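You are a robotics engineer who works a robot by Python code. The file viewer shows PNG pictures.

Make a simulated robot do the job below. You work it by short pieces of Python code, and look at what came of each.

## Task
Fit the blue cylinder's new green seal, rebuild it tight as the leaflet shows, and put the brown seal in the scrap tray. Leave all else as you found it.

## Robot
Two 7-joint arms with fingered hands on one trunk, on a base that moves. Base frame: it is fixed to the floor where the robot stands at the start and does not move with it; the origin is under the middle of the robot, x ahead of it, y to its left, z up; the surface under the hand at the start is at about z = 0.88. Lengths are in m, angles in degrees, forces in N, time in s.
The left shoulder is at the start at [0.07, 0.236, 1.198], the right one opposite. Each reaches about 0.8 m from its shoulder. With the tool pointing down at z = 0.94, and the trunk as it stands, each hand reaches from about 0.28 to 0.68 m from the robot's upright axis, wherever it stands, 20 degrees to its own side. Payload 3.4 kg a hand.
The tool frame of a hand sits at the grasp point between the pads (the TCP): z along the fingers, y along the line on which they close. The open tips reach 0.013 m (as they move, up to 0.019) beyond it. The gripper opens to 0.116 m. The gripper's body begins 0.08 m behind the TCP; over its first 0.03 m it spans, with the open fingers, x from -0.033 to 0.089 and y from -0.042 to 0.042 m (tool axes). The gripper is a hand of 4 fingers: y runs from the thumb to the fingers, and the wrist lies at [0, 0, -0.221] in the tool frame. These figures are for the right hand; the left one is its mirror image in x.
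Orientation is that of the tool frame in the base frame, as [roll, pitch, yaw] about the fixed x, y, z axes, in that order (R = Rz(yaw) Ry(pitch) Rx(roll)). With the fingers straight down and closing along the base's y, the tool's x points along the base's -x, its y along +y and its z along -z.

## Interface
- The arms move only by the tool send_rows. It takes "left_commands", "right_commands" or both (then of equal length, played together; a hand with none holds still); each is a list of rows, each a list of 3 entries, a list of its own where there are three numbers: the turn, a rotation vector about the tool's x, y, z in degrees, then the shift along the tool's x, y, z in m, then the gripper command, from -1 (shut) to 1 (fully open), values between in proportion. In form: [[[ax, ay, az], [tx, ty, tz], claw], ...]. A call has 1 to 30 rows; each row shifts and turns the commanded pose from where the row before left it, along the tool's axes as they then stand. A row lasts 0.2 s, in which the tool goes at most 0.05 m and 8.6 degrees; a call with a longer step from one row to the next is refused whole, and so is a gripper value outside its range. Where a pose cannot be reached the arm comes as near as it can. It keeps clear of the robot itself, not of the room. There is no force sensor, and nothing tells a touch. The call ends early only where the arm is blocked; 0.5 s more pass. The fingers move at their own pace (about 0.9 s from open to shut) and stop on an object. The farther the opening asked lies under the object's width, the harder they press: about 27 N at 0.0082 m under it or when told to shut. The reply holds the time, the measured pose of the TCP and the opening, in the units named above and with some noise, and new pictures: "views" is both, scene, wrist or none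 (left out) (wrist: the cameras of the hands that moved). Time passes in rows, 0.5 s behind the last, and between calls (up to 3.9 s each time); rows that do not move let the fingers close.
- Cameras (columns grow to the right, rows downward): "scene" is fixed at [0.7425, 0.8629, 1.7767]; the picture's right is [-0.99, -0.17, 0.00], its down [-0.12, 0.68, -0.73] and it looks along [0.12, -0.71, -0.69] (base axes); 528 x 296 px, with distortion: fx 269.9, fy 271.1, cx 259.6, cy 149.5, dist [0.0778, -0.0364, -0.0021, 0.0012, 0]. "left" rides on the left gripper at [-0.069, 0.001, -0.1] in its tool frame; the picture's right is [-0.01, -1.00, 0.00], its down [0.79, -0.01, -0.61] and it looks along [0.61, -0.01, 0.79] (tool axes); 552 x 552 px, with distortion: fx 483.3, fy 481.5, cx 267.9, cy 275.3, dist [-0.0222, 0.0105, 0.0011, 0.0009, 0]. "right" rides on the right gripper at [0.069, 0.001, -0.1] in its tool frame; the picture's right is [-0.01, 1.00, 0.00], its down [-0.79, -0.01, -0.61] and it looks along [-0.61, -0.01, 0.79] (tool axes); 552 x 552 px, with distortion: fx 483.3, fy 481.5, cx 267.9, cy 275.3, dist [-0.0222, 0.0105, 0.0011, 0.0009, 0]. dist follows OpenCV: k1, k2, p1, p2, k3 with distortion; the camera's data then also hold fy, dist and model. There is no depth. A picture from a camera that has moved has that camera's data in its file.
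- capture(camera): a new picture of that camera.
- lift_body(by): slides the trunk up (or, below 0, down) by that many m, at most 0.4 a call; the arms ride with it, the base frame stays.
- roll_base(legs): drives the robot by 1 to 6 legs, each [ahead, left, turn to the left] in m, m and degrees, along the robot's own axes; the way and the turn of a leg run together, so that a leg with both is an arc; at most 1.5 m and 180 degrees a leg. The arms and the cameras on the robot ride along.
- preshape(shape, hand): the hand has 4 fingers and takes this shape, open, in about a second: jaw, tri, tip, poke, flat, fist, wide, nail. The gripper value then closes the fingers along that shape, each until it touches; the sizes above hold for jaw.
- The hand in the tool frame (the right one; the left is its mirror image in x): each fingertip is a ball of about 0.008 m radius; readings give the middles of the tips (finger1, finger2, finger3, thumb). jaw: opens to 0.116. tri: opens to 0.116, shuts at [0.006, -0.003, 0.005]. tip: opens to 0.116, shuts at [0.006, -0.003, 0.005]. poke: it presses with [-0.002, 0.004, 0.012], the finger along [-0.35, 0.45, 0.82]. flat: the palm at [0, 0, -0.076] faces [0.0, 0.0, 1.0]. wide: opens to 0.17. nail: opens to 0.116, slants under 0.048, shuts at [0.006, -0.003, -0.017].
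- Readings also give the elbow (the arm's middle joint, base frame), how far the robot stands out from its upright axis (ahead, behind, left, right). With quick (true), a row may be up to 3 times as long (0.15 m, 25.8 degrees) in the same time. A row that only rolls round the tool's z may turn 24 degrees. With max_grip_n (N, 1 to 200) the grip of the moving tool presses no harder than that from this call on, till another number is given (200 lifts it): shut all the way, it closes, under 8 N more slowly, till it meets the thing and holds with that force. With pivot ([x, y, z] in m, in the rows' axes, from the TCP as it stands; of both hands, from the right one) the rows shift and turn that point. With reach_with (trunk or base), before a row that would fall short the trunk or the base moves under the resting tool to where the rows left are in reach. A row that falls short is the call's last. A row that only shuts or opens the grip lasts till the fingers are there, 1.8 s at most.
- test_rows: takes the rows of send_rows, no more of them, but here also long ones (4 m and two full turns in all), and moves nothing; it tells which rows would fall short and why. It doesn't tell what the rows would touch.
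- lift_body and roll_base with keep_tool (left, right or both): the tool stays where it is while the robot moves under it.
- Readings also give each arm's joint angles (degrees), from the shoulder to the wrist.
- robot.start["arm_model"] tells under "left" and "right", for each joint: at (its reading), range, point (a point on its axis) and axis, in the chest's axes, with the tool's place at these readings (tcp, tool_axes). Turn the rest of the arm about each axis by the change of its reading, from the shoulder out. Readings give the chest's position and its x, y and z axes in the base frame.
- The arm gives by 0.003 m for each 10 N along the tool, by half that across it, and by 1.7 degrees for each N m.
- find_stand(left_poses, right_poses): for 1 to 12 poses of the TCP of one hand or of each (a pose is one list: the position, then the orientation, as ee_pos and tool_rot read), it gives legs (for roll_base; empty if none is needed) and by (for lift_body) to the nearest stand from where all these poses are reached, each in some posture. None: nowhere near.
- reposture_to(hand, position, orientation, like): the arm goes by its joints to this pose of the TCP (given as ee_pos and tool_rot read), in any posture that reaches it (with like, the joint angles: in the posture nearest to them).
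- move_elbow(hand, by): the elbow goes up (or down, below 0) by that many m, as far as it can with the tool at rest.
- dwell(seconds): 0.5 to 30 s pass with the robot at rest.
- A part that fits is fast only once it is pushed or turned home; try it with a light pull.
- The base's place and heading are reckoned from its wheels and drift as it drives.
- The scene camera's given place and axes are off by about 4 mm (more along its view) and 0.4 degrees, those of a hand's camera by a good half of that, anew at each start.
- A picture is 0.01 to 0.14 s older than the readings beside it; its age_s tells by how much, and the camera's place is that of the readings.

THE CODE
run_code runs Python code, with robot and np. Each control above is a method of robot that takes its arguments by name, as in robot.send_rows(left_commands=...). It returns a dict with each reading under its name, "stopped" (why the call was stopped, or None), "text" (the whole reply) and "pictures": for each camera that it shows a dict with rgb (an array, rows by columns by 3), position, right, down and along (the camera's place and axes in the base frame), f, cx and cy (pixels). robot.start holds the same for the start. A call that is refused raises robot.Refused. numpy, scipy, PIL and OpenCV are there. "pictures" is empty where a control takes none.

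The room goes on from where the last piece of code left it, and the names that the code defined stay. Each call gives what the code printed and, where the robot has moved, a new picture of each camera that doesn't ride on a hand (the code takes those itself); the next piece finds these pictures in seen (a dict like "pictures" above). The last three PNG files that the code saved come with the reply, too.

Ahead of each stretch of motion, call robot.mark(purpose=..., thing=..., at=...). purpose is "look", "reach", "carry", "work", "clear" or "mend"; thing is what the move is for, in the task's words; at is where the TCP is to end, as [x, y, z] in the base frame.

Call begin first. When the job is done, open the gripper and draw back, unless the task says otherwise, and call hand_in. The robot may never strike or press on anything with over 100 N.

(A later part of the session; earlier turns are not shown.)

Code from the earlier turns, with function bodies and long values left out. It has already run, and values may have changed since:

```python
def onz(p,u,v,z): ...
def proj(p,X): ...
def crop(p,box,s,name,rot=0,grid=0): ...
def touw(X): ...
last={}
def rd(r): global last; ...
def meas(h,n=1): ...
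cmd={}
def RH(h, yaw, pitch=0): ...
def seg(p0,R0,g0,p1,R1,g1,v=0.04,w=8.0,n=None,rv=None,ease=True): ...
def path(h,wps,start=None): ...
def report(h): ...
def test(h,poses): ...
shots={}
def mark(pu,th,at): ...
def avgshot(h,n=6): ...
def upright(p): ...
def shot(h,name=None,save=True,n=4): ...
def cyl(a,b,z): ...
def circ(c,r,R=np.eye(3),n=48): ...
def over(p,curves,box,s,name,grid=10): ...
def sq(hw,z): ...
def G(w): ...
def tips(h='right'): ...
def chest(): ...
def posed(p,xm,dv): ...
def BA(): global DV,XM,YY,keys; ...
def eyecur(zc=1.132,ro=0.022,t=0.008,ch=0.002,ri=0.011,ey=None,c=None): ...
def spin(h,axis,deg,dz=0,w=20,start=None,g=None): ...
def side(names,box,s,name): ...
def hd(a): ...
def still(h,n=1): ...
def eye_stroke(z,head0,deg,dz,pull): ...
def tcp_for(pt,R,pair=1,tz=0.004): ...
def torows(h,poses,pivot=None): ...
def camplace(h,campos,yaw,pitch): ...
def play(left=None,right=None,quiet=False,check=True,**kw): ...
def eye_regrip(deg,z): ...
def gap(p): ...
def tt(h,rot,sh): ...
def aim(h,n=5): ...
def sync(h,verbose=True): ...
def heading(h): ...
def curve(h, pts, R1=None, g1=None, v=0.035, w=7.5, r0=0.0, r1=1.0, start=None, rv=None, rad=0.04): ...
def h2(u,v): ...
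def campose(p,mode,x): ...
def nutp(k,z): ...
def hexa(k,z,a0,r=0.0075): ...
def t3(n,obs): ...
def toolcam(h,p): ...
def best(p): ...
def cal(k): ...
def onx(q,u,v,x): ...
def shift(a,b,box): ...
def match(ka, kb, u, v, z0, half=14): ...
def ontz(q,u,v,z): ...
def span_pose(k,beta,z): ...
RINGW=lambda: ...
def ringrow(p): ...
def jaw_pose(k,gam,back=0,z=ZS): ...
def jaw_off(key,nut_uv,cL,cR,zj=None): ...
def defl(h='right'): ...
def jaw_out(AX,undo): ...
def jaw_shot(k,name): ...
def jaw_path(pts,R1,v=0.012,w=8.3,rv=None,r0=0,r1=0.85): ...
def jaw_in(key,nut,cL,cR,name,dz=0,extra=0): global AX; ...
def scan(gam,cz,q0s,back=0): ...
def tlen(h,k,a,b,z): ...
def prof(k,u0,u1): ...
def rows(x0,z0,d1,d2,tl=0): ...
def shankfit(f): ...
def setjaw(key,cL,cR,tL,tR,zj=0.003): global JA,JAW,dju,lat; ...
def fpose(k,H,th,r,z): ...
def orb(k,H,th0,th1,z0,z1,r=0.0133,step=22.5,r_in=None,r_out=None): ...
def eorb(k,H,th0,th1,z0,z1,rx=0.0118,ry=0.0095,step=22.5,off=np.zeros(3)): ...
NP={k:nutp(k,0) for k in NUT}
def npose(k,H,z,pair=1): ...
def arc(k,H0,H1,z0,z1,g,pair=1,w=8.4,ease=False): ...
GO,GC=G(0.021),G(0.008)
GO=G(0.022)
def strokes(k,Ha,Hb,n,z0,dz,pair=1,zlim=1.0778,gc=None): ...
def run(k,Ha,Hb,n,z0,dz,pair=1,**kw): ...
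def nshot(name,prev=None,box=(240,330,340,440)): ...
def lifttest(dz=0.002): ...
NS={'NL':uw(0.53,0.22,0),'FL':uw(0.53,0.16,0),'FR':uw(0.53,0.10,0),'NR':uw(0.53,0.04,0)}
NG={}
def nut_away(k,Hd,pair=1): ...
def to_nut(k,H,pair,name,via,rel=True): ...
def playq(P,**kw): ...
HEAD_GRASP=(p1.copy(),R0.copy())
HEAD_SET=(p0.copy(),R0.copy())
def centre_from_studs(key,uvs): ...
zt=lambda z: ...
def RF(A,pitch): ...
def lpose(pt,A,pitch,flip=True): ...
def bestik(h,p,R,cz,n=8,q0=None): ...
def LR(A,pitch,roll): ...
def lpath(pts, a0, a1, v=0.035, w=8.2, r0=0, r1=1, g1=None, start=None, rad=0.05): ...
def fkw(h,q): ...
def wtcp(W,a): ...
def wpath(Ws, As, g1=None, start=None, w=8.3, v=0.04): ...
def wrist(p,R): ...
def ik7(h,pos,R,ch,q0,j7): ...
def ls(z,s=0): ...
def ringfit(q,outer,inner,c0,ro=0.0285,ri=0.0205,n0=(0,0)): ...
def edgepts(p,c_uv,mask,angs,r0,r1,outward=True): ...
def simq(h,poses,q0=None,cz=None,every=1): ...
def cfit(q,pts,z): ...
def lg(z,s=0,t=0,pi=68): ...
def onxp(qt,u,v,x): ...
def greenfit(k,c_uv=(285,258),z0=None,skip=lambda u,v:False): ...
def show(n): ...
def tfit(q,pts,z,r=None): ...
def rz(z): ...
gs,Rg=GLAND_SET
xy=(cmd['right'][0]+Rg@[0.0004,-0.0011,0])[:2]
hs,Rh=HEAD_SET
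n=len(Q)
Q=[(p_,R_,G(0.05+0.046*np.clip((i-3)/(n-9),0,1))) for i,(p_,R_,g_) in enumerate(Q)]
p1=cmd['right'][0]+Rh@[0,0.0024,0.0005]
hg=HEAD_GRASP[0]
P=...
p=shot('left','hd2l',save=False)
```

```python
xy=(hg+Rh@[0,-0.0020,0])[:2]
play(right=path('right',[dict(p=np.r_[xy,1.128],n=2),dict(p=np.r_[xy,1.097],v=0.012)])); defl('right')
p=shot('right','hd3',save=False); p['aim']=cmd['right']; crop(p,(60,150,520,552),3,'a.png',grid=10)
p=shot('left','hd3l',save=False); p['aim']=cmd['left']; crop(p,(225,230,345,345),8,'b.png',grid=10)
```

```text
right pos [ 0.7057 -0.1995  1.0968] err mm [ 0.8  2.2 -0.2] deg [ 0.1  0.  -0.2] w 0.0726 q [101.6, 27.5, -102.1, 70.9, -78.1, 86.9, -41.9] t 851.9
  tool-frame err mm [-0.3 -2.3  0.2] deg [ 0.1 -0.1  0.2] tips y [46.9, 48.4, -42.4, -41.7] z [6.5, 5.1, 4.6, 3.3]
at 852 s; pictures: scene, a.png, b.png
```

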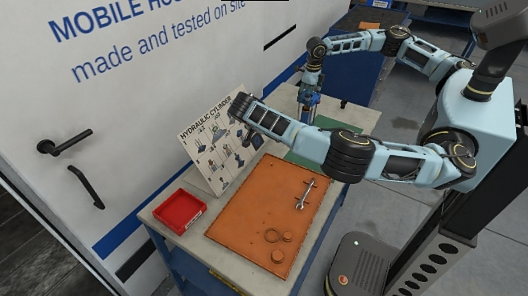

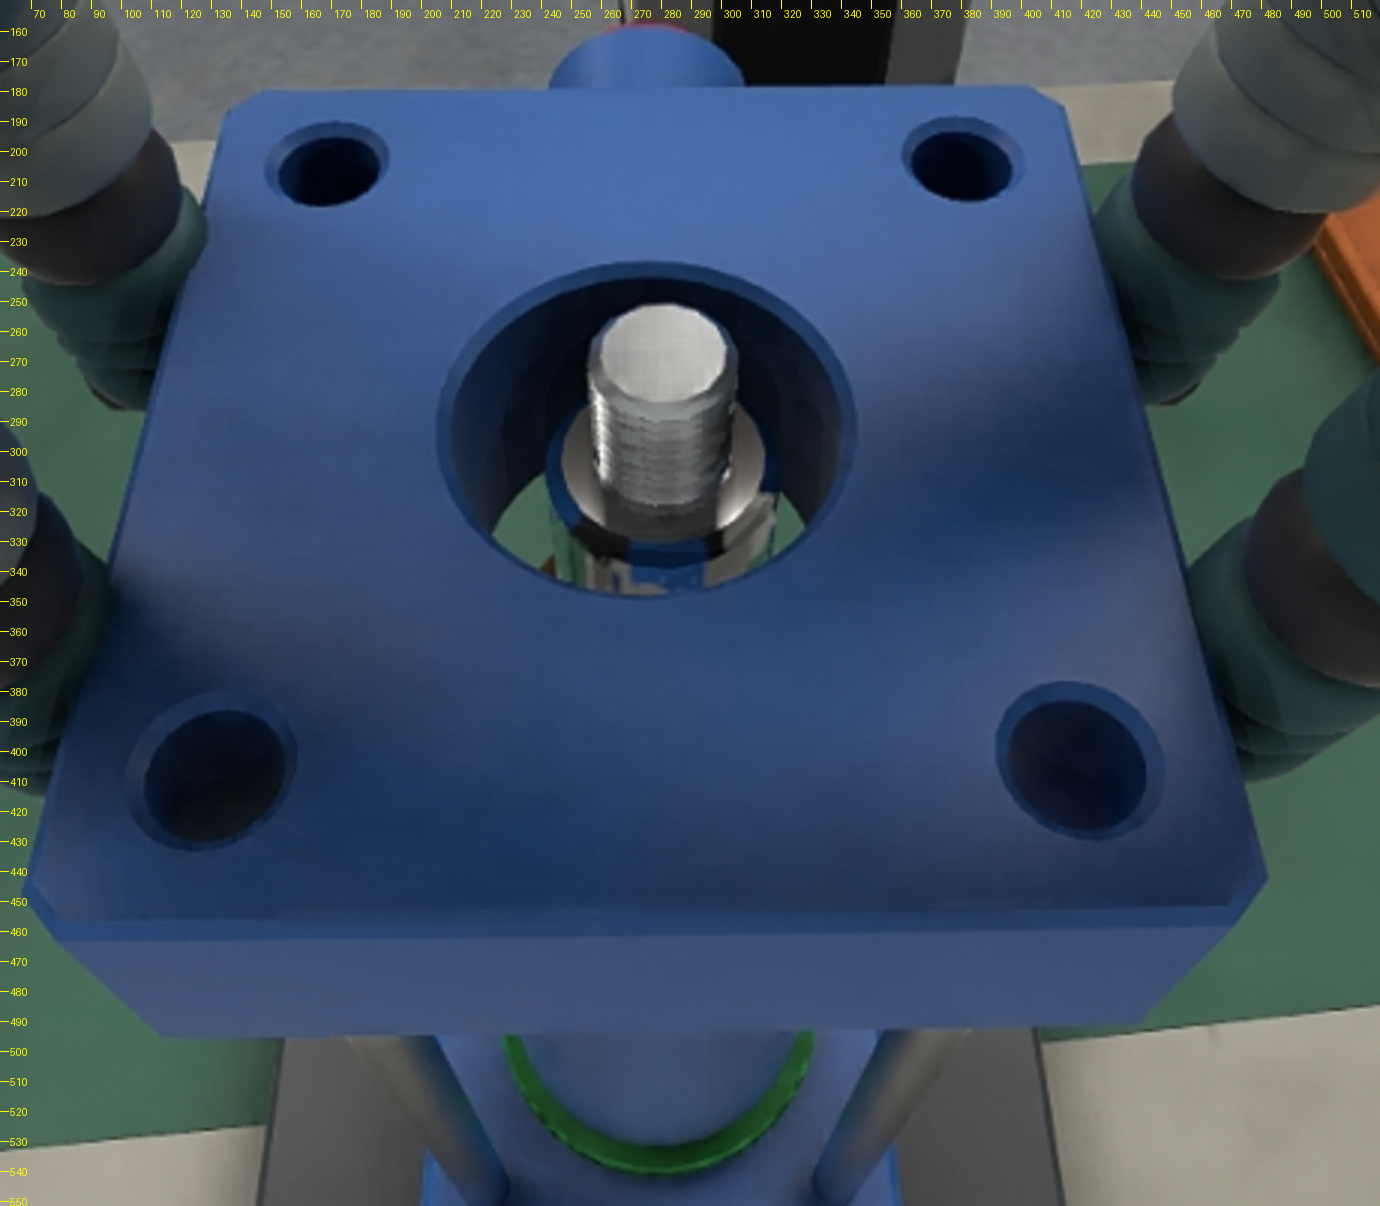

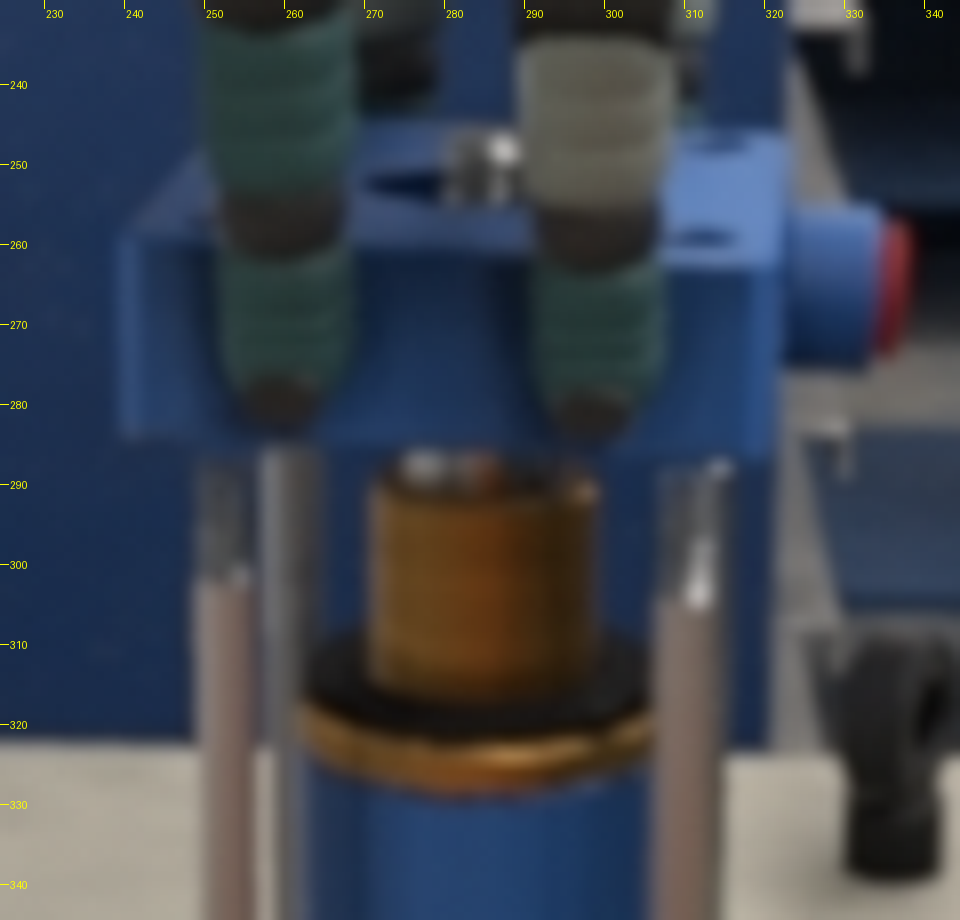

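```python
q=toolcam('right',shots['hd3']); zt_=best(shots['hd3'])[0][2]
H_=np.array([ontz(q,u,v,-0.005) for u,v in ((168.5,204),(381,202.5),(130,406.5),(419.5,403.5))]); print((H_*1000).round(1),(H_.mean(0)*1000).round(1))
print('rod top',tfit(q,[(259.5,267),(281,251),(302,267),(281,283.5)],zt_-1.110),'shoulder',tfit(q,[(247,303),(314.5,303),(281,330),(256,321),(305,321)],zt_-1.095))
xy=(cmd['right'][0]+Rh@[0,-0.0007,0])[:2]
mark('work','head',np.r_[xy,1.056])
play(right=[(np.r_[xy,z],Rh,-1) for z in (1.096,1.093,1.090,1.087,1.083)]); defl('right')
```

```text
[[-30.2  32.7  -5. ]
 [-30.3 -26.   -5. ]
 [ 28.1  32.8  -5. ]
 [ 27.9 -26.4  -5. ]] [-1.1  3.3 -5. ]
rod top (array([-1.5,  1.8,  4.7]), np.float64(0.07)) shoulder (array([-2.3,  1.9,  8.5]), np.float64(0.05))
right pos [ 0.7042 -0.1993  1.0834] err mm [-1.1  1.7  0.4] deg [ 0.1  0.  -0.2] w 0.0726 q [100.4, 27.6, -102.6, 71.4, -78.9, 85.5, -41.5] t 853.3
  tool-frame err mm [-1.7 -1.1 -0.4] deg [ 0.1 -0.1  0.2] tips y [46.9, 48.4, -42.4, -41.7] z [6.5, 5.1, 4.6, 3.3]
at 853 s; pictures: scene
```

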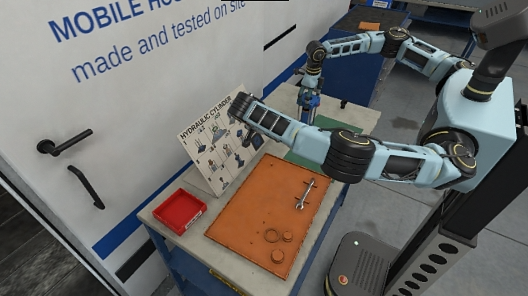

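```python
play(right=[(np.r_[xy,z],Rh,-1) for z in (1.080,1.076,1.071,1.065,1.060,1.056,1.053)]); defl('right')
p=shot('right','hd4',save=False); p['aim']=cmd['right']; side(['head_held','hd4'],(60,150,520,552),2,'a.png')
p=shot('left','hd4l',save=False); p['aim']=cmd['left']; crop(p,(225,230,345,345),8,'b.png',grid=10)
```

```text
right pos [ 0.7041 -0.2012  1.0571] err mm [-1.2 -0.2  4.1] deg [ 0.   0.1 -0.2] w 0.0726 q [97.9, 27.6, -103.5, 71.5, -80.3, 82.8, -41.4] t 855.0
  tool-frame err mm [-1.   0.7 -4.1] deg [ 0.  -0.1  0.2] tips y [46.9, 48.4, -42.4, -41.7] z [6.5, 5.1, 4.6, 3.3]
at 855 s; pictures: scene, a.png, b.png
```

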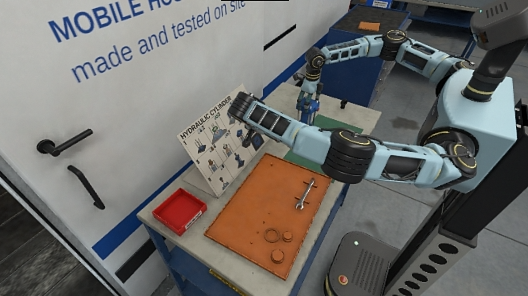

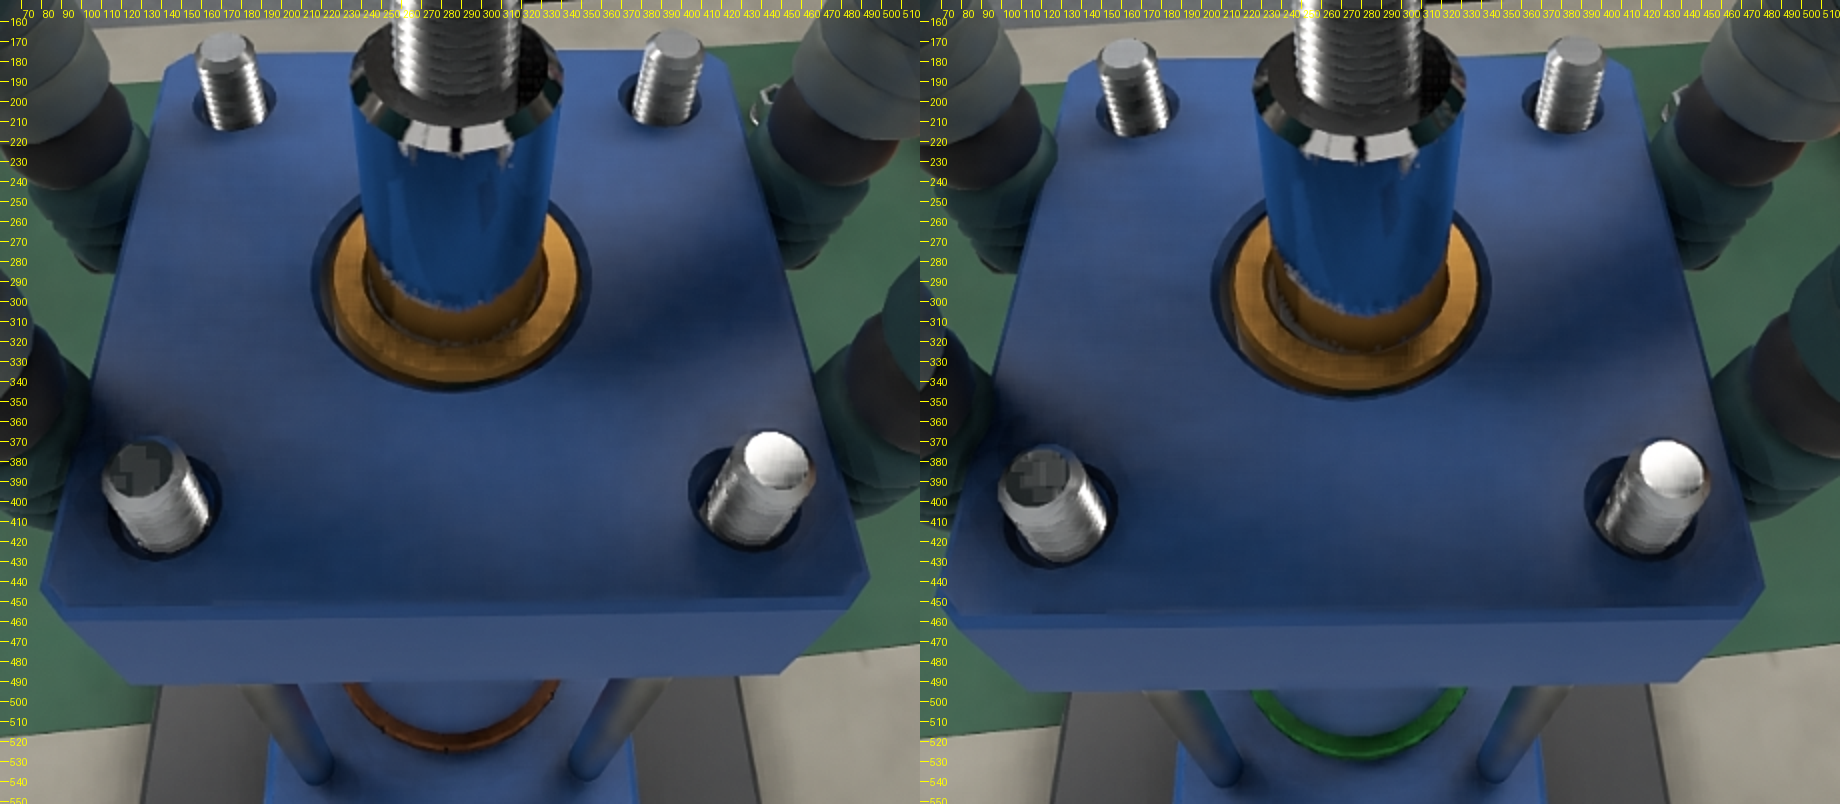

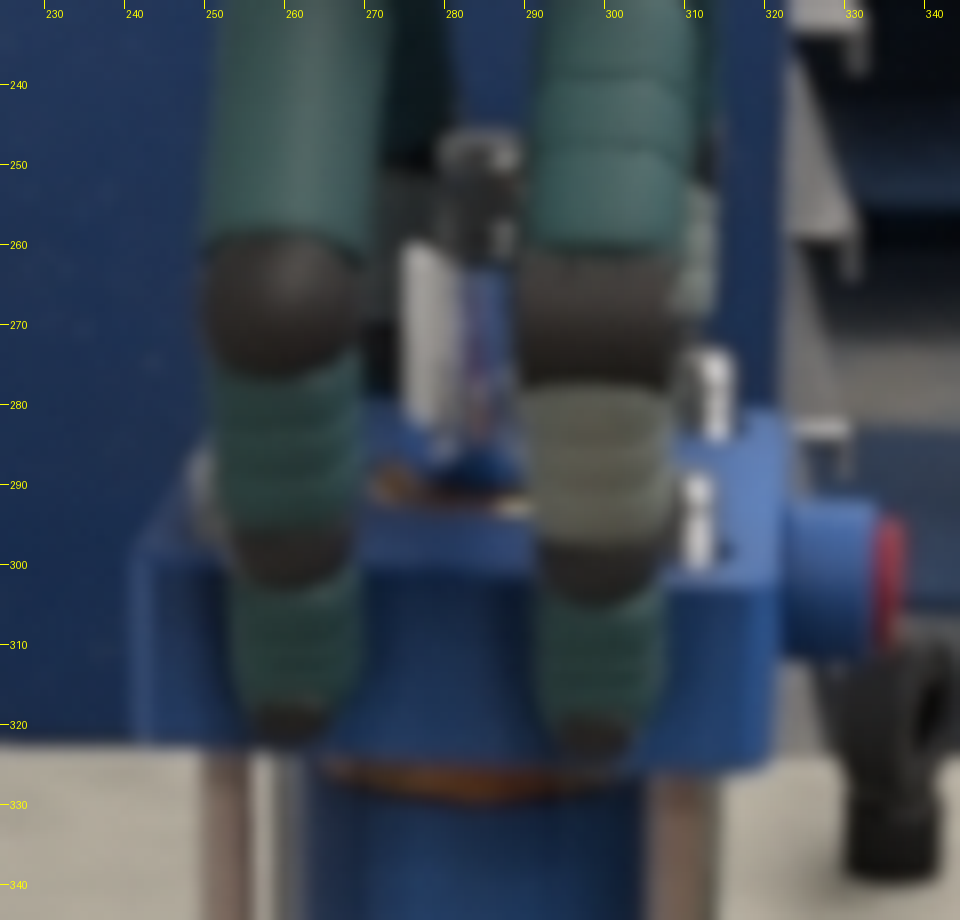

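```python
q=cal('hd4')
for k,uv in dict(NR=(163.5,175.5),NL=(388,174.5),FR=(119,387),FL=(436,383.5)).items():
    X=onz(q,*uv,1.073); print(k,X.round(4),((X-NP[k])[:2]*1000).round(1))
q=cal('head_held')
for k,uv in dict(NR=(172,172.5),NL=(397,171.5),FR=(131,384),FL=(448,379.5)).items():
    X=onz(q,*uv,1.073); print('old',k,X.round(4),((X-NP[k])[:2]*1000).round(1))
for k in NG:
    v=-NG[k][1][:,0]; print(k,NG[k][0].round(4),round(np.degrees(np.arctan2(v[1],v[0])),1),NG[k][2],NS[k].round(4), np.array(shots['nut_'+k]['tips'])[:,1].round(4))
side(['nut_NL','nut_FL','nut_FR','nut_NR'],(210,200,370,450),3,'a.png')
print(GO,GC,G(0.022),G(0.008))
```

```text
NR [ 0.6664 -0.2162  1.073 ] [ 1.5 -0. ]
NL [ 0.692 -0.166  1.073] [ 0.3 -1.8]
FR [ 0.7168 -0.242   1.073 ] [-0.5  0.2]
FL [ 0.7427 -0.1908  1.073 ] [-0.5 -1.1]
old NR [ 0.6641 -0.2158  1.073 ] [-0.8  0.4]
old NL [ 0.6903 -0.1644  1.073 ] [-1.4 -0.2]
old FR [ 0.716  -0.2421  1.073 ] [-1.3  0.1]
old FL [ 0.7421 -0.1898  1.073 ] [-1.1 -0.1]
NL [0.5706 0.0283 0.8937] 100.0 1 [0.5738 0.0094 0.    ] [ 0.0116  0.0066 -0.0057 -0.0114]
FL [ 0.5556 -0.0281  0.894 ] 78.0 1 [ 0.5517 -0.0463  0.    ] [ 0.0117  0.0069 -0.0067 -0.0118]
FR [ 0.5472 -0.1083  0.8935] 160.0 -1 [ 0.5296 -0.1021  0.    ] [ 0.0119  0.0126 -0.0112 -0.0116]
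NR [ 0.4902 -0.1658  0.8936] -155.0 1 [ 0.5075 -0.1579  0.    ] [ 0.0131  0.0058 -0.0058 -0.0122]
-0.6206896551724138 -0.8620689655172413 -0.6206896551724138 -0.8620689655172413
at 855 s; pictures: a.png
```

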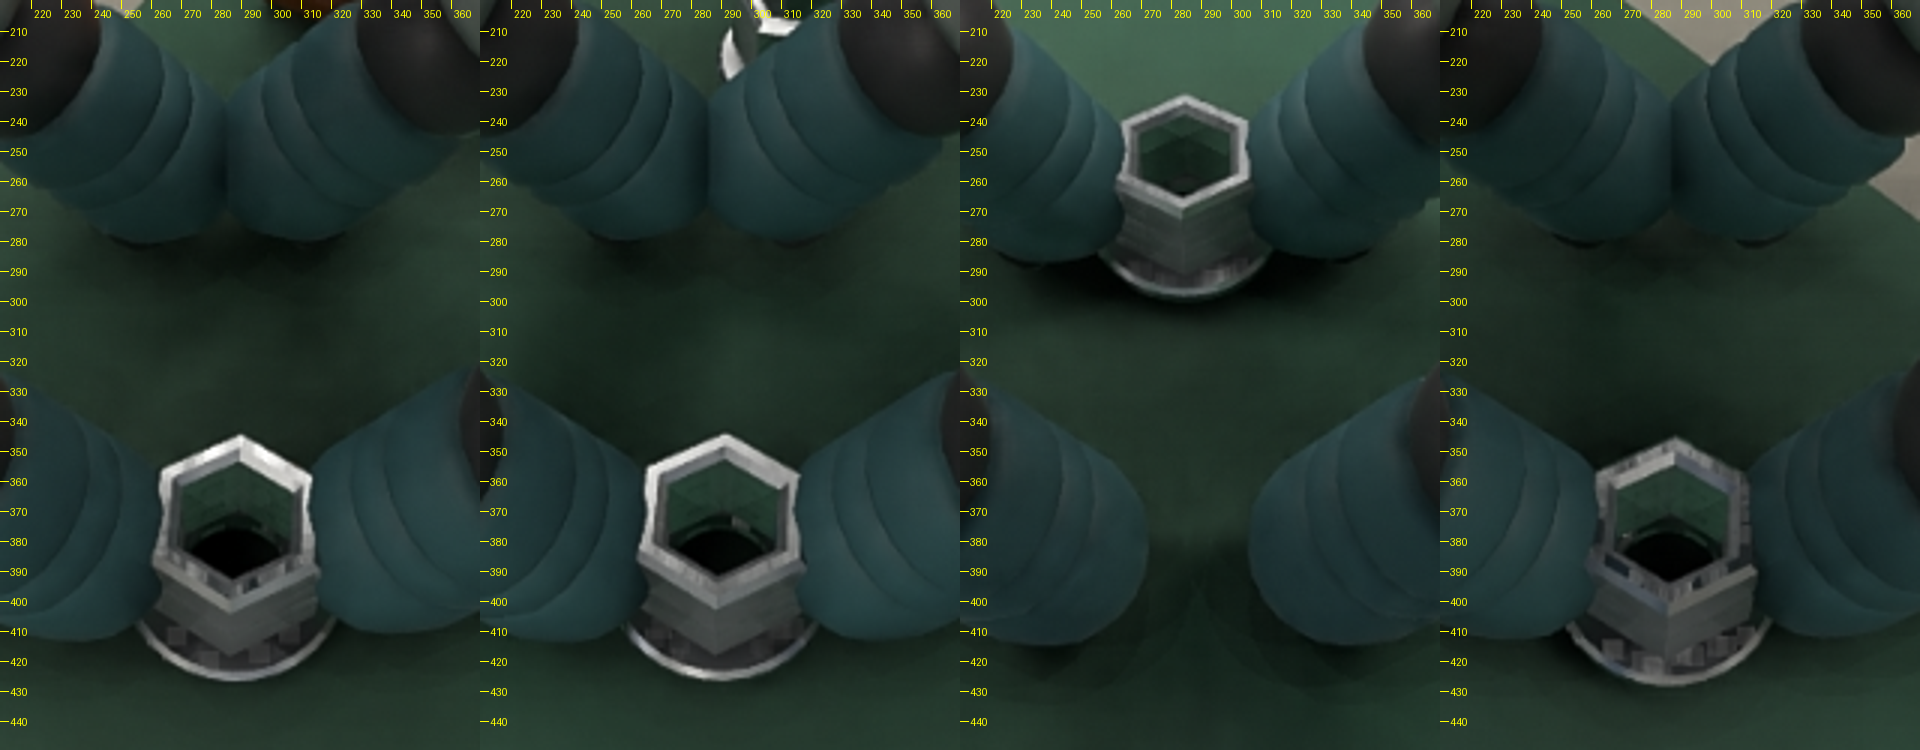

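```python
def gsched(Q,g0,g1,i0,i1): return [(p_,R_,g0+(g1-g0)*float(np.clip((i-i0)/(i1-i0),0,1))) for i,(p_,R_,g_) in enumerate(Q)]
def nutlook(k,name):
    sync('right',False); defl(); p=shot('right',name,save=False); p['aim']=cmd['right']
    side(['nut_'+k,name],(220,320,360,450) if NG[k][2]==1 else (220,200,360,330),6,'a.png')
mark('clear','head',np.r_[xy,1.12])
play(right=[(np.r_[xy,1.0565],Rh,-1),(np.r_[xy,1.057],Rh,G(0.098))],quiet=True)
k='NR'; p1,R1,pair=NG[k]; mark('reach','nut',p1)
Q=curve('right',[np.r_[xy,1.13],np.r_[xy+0.09*hd(165)[:2],1.125],p1+[0,0,0.08],p1],R1,v=0.035,w=8.3,r0=0.25,r1=0.9,rad=0.03)
Q=gsched(Q,G(0.098),G(0.026),4,len(Q)-5); print(len(Q))
play(right=Q); nutlook(k,'n1')
```

```text
15
right pos [ 0.4895 -0.1662  0.8952] err mm [-0.7 -0.4  1.6] deg [ 0.1  0.2 -0. ] w 0.0257 q [87.6, 54.8, -120.5, 121.7, -109.7, 63.7, -64.0] t 860.8
  tool-frame err mm [-0.7  0.6 -1.2] deg [ 0.2 -0.1 -0. ] tips y [21.1, 20.8, -20.3, -20.8] z [5.1, 5.1, 4.4, 5.4]
at 861 s; pictures: scene, a.png
```

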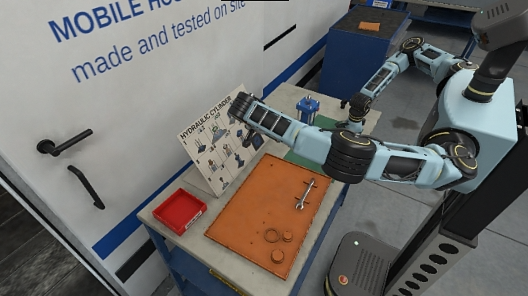

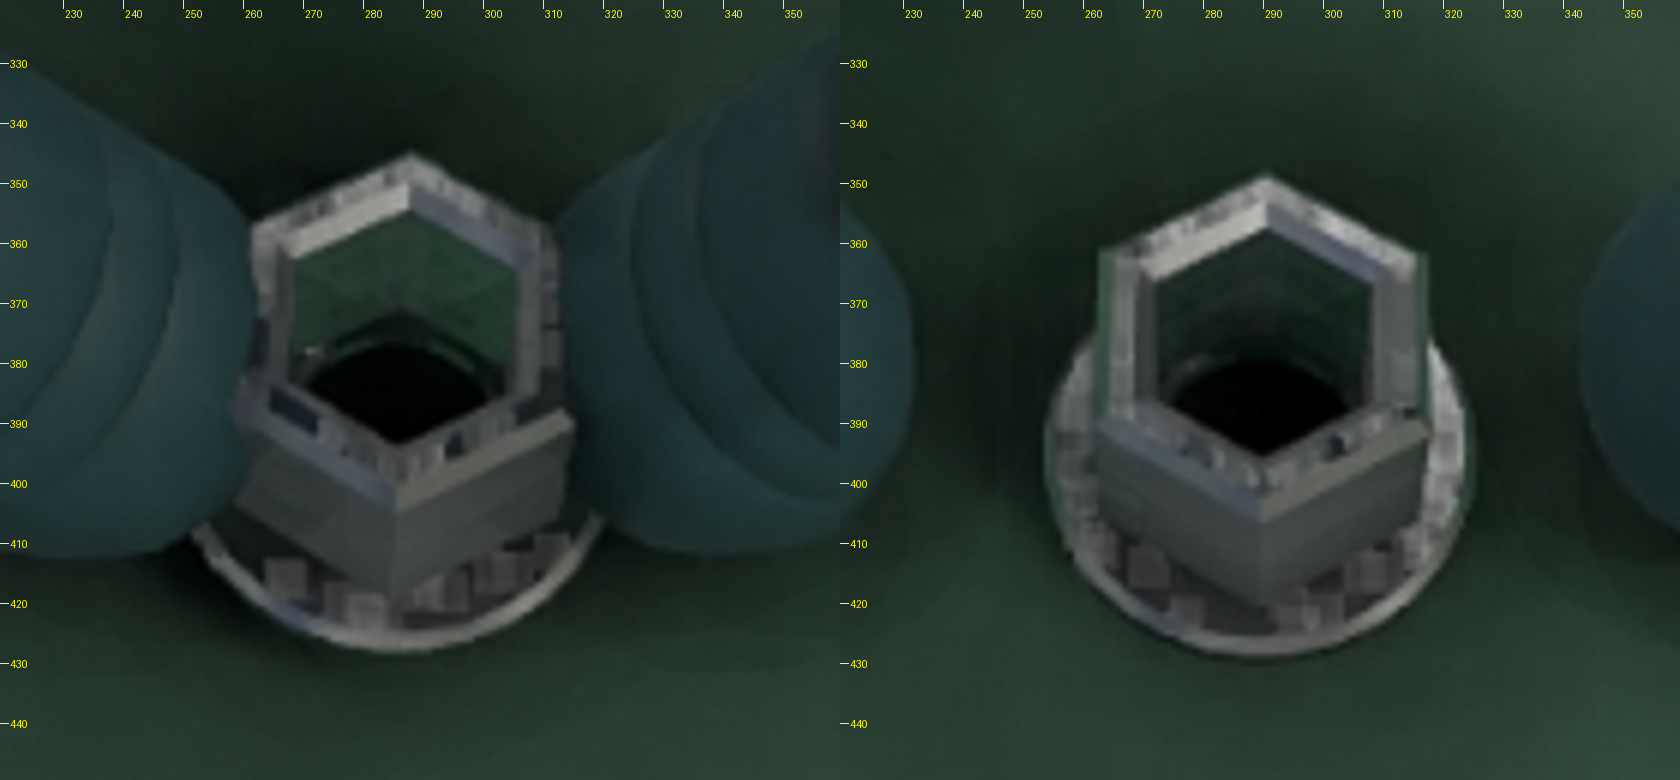

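```python
def nut_bring(k,H,vias,name,dz=-0.0007,dxy=(0,0),zt=1.094):
    pair=NG[k][2]; p0,R0=cmd['right']; p0=p0+[0,0,dz]+R0@[dxy[0],dxy[1],0]
    play(right=[(p0,R0,G(0.018)),(p0,R0,GC)],max_grip_n=8,quiet=True)
    T=np.array(last['right_fingertips'])*1000; print('tips',T[:,1].round(1))
    p1,R1=npose(k,H,zt,pair); mark('carry','nut',npose(k,H,1.081,pair)[0])
    P=[(p0+[0,0,0.004],R0,GC)]
    P+=curve('right',[p0+[0,0,0.08]]+vias+[p1+[0,0,0.025],p1],R1,v=0.035,w=8.3,r0=0.05,r1=0.85,start=P[-1],rad=0.035)
    play(right=P); sync('right',False); defl()
    p=shot('right',name,save=False); p['aim']=cmd['right']; q=cal(name)
    u,v=proj(q,NP[k]+[0,0,1.073])[0].astype(int)
    over(q,[circ(NP[k]+[0,0,1.063],0.004),circ(NP[k]+[0,0,1.063],0.0065)],(u-70,v-70,u+70,v+70),6,'a.png')
    p=shot('left',name+'l',save=False); p['aim']=cmd['left']; crop(p,(225,235,345,320),8,'b.png',grid=10)
nut_bring('NR',258,[np.array([0.58,-0.21,1.10])],'n2')
```

```text
tips [ 12.6   6.3  -6.2 -11.8]
right pos [ 0.6595 -0.2368  1.0932] err mm [-1.4 -2.1 -0.8] deg [0.  0.2 0. ] w 0.0099 q [104.0, 39.1, -103.9, 83.1, -78.8, 86.4, -146.6] t 866.1
  tool-frame err mm [-2.  -0.8  1. ] deg [0.2 0.  0. ] tips y [12.6, 6.7, -6.2, -12.4] z [3.9, 2.3, 2.9, 4.5]
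at 866 s; pictures: scene, a.png, b.png
```

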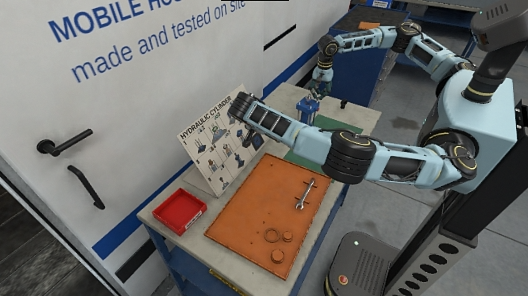

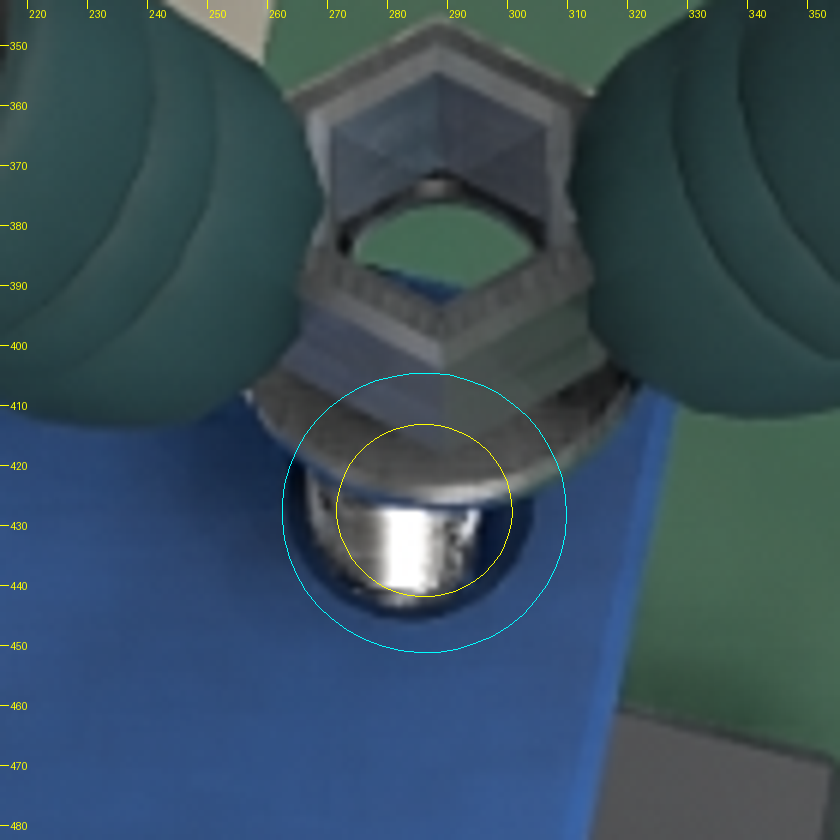

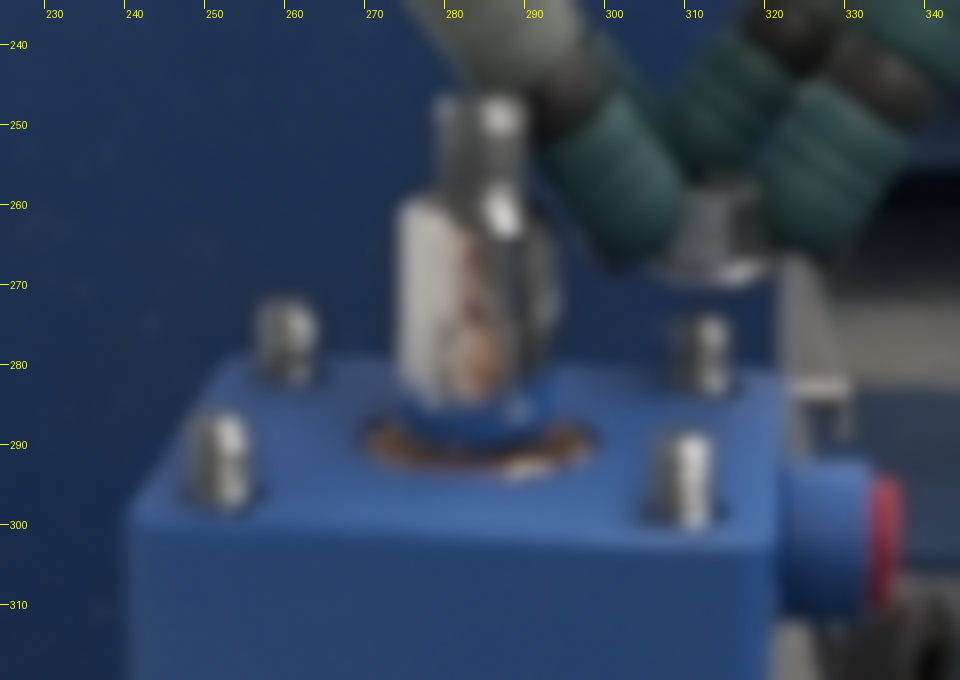

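```python
k='NR'; R0=cmd['right'][1]; NP[k]=NP[k]+R0@[-0.0005,0.0014,0]; NP[k][2]=0
mark('work','nut',npose(k,258,1.081)[0])
play(right=[(*npose(k,258,z),GC) for z in (1.092,1.089,1.086,1.083,1.081)]); defl()
nshot('n3','n2',box=(230,330,350,460))
p=shot('left','n3l',save=False); crop(p,(265,245,345,305),10,'b.png',grid=10)
```

```text
right pos [ 0.6633 -0.2349  1.0824] err mm [1.1 0.6 1.4] deg [0.  0.1 0. ] w 0.0092 q [102.6, 38.5, -104.1, 82.3, -79.5, 85.1, -146.8] t 867.7
  tool-frame err mm [ 0.8  0.9 -1.4] deg [ 0.1 -0.  -0. ] tips y [11.3, 7.6, -6.2, -13.9] z [4.3, 2.4, 2.9, 4.8]
at 868 s; pictures: scene, a.png, b.png
```

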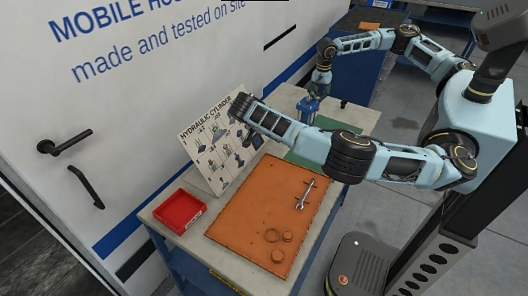

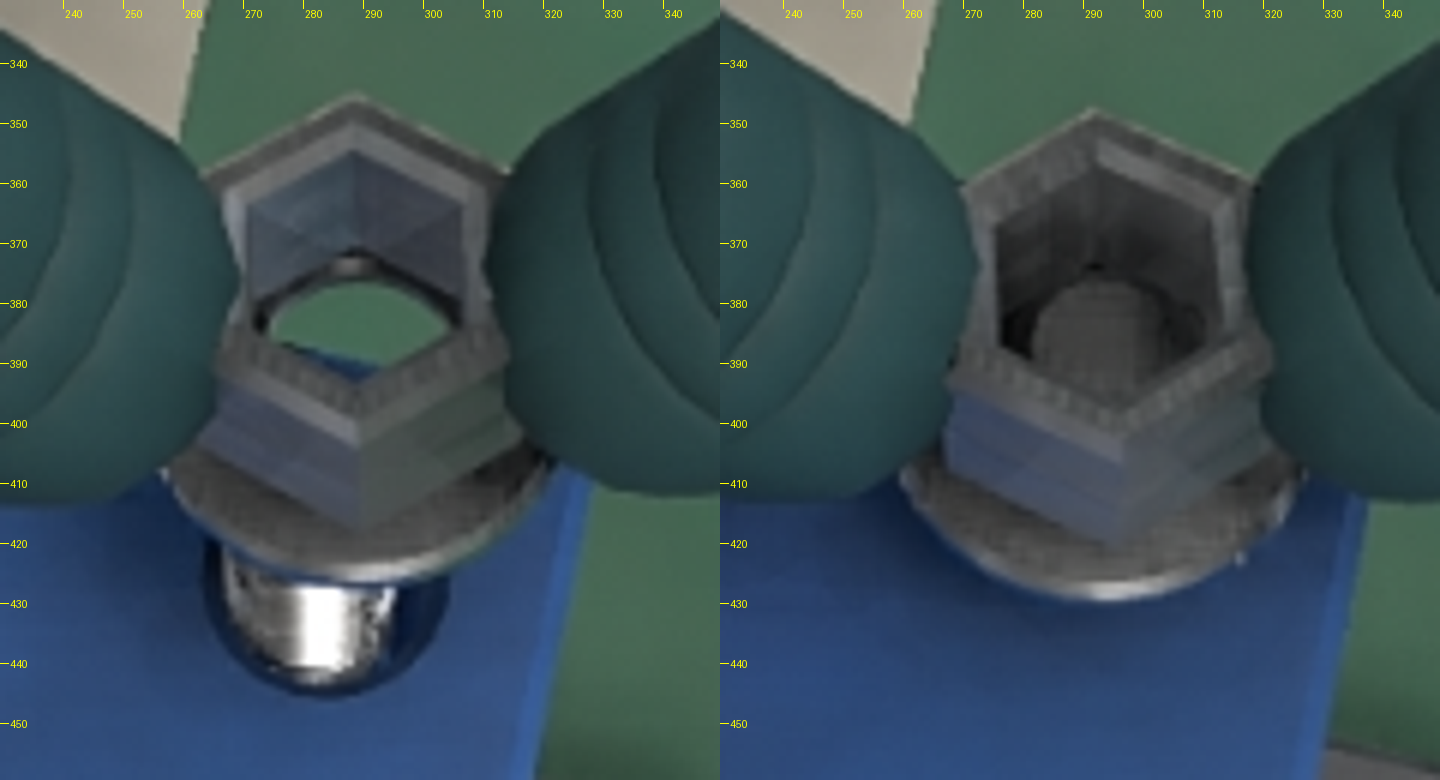

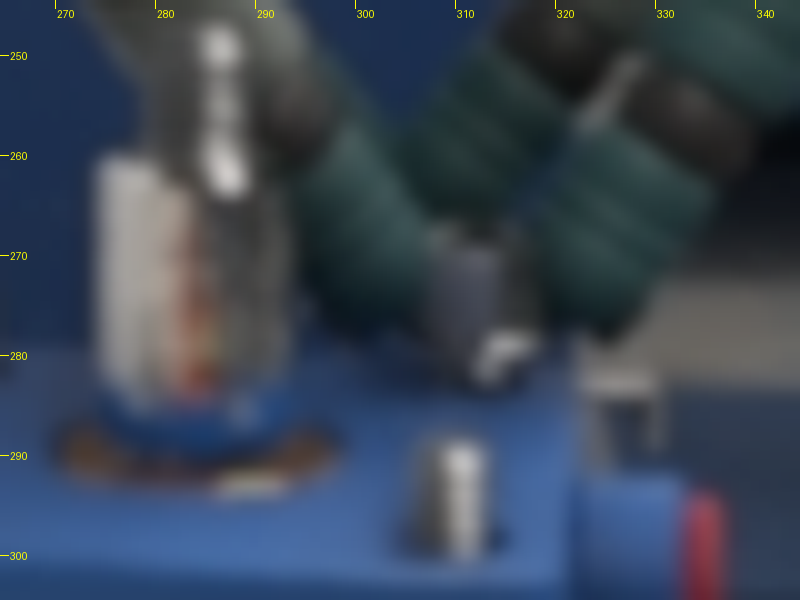

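```python
NP[k]=NP[k]+R0@[0.0003,-0.0010,0]; NP[k][2]=0
playq([(*npose(k,258-120*f,1.0806-0.0004*f),GC) for f in (0.04,0.14,0.28,0.43,0.58,0.73,0.87,0.96,1.0)]); sync('right',False); defl()
nshot('n4','n3',box=(230,330,350,460))
p=shot('left','n4l',save=False); side(['n3l','n4l'],(285,255,335,295),14,'b.png')
```

```text
tool-frame err mm [1.8 0.7 0.5] deg [-0.1  0.1 -0.1] tips y [12.1, 6.8, -6.9, -13.4] z [4.0, 2.3, 3.1, 3.8]
at 870 s; pictures: scene, a.png, b.png
```

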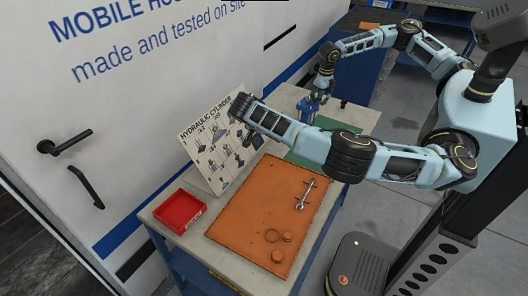

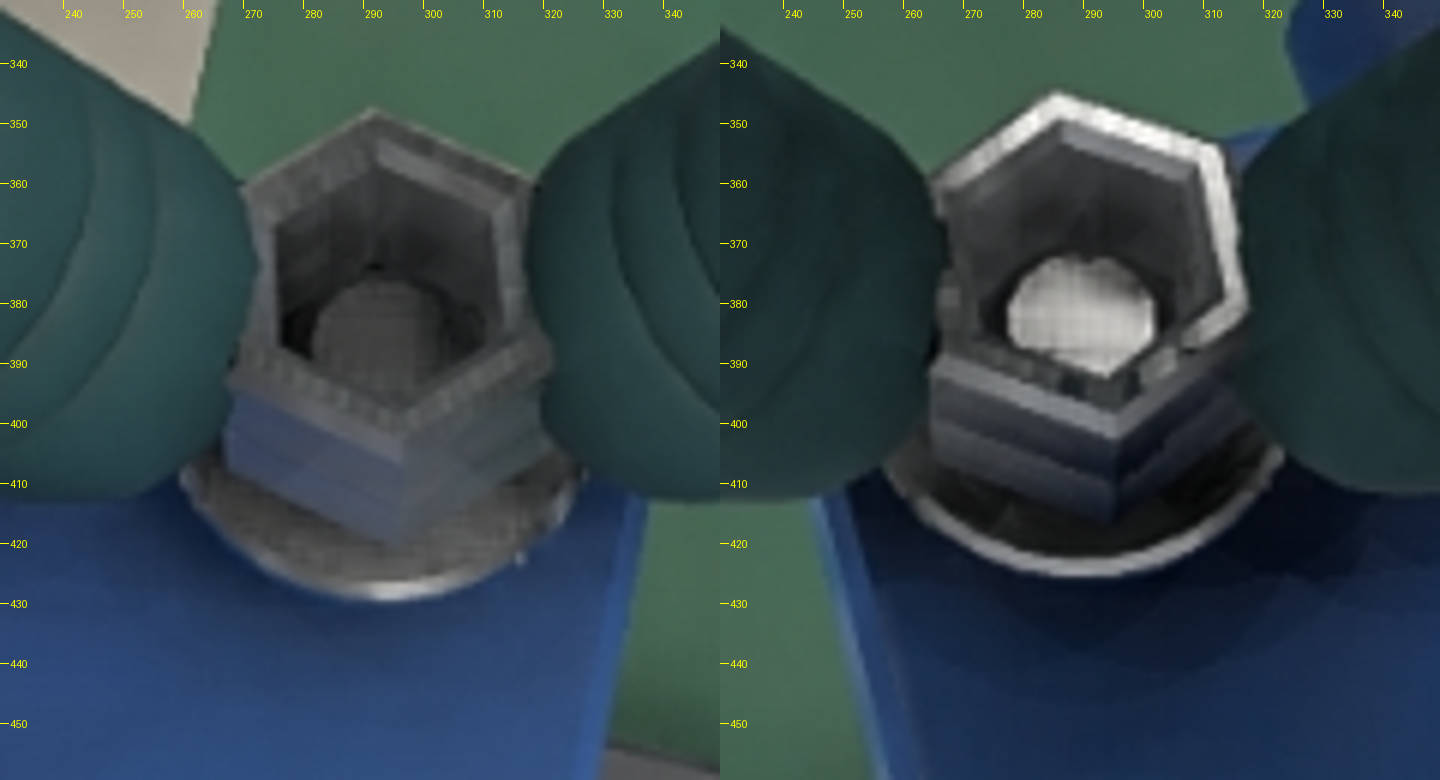

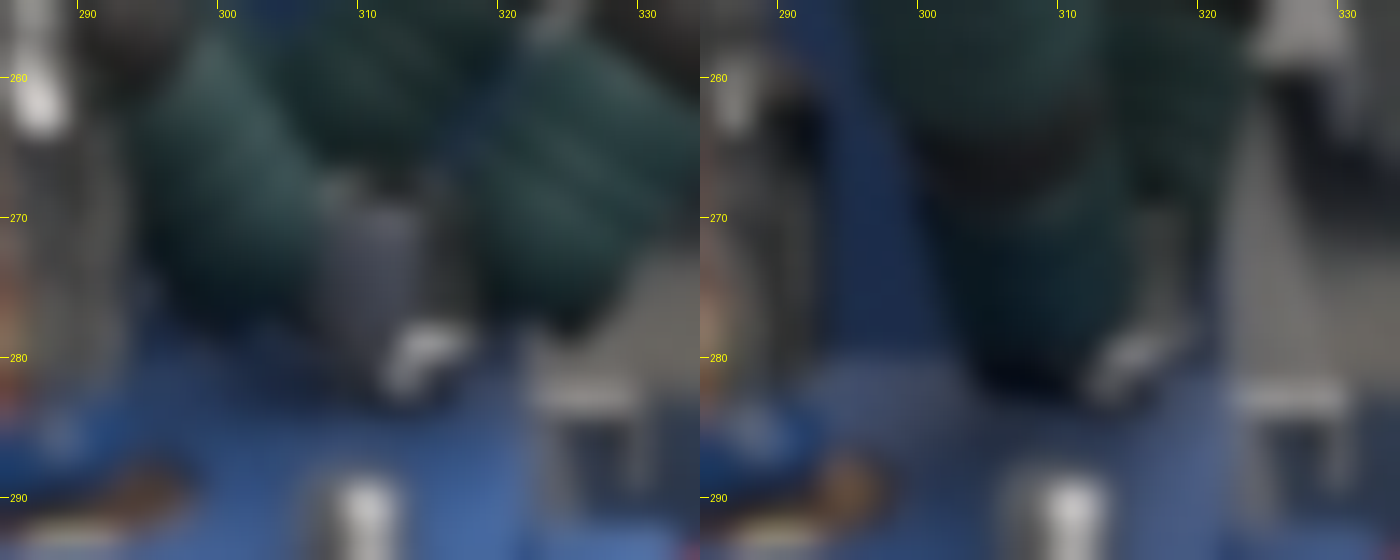

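```python
lifttest(0.002); nshot('n5','n4',box=(230,330,350,460))
```

```text
tool-frame err mm [1.4 0.5 2. ] deg [-0.1  0.  -0.1] tips y [12.1, 7.4, -6.9, -12.7] z [4.0, 2.1, 3.1, 4.7]
at 871 s; pictures: scene, a.png
```

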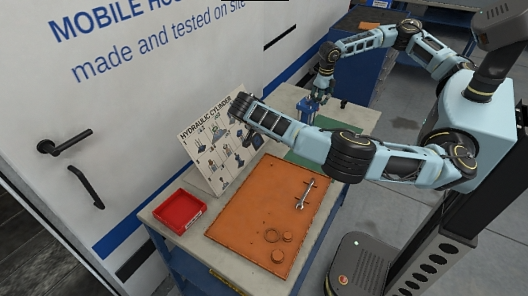

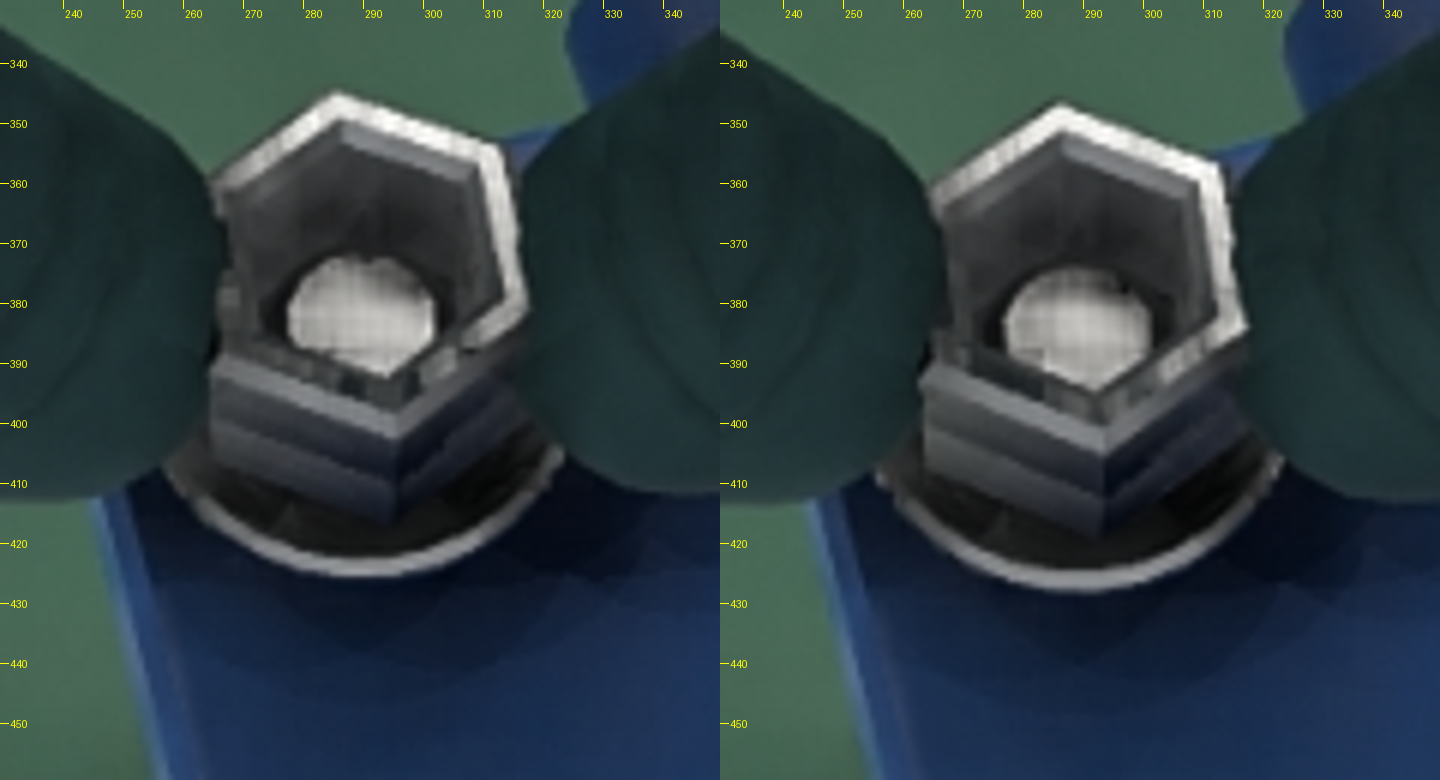

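```python
z=run('NR',258,138,10,1.0798,-0.00042); print(z)
nshot('n6','n4',box=(230,330,350,460))
p=shot('left','n6l',save=False); side(['n4l','n6l'],(285,255,335,295),14,'b.png')
```

```text
8 tips [ 12.1 -13. ] [4.  2.8] err [ 0.6 -0.4 -1.4] drift [ 0.4 -0.  -0.3] 877.9
6 tips [ 13.2 -11.3] [3.3 4.5] err [ 1.7  0.1 -0.3] drift [ 0.4  0.3 -0.2] 884.4
4 tips [ 11.7 -13. ] [4.1 4.3] err [ 1.2 -0.8  0.1] drift [-0.2 -0.2 -0.1] 891.2
2 tips [ 13.4 -12.4] [4.3 4. ] err [ 0.4 -0.2  0. ] drift [ 0.2  0.2 -0.2] 897.8
0 tips [ 13.4 -12.4] [4.3 4. ] err [ 0.5 -0.2  0.7] drift [0.5 0.2 0.1] 904.4
1.0756000000000003
at 904 s; pictures: scene, a.png, b.png
```

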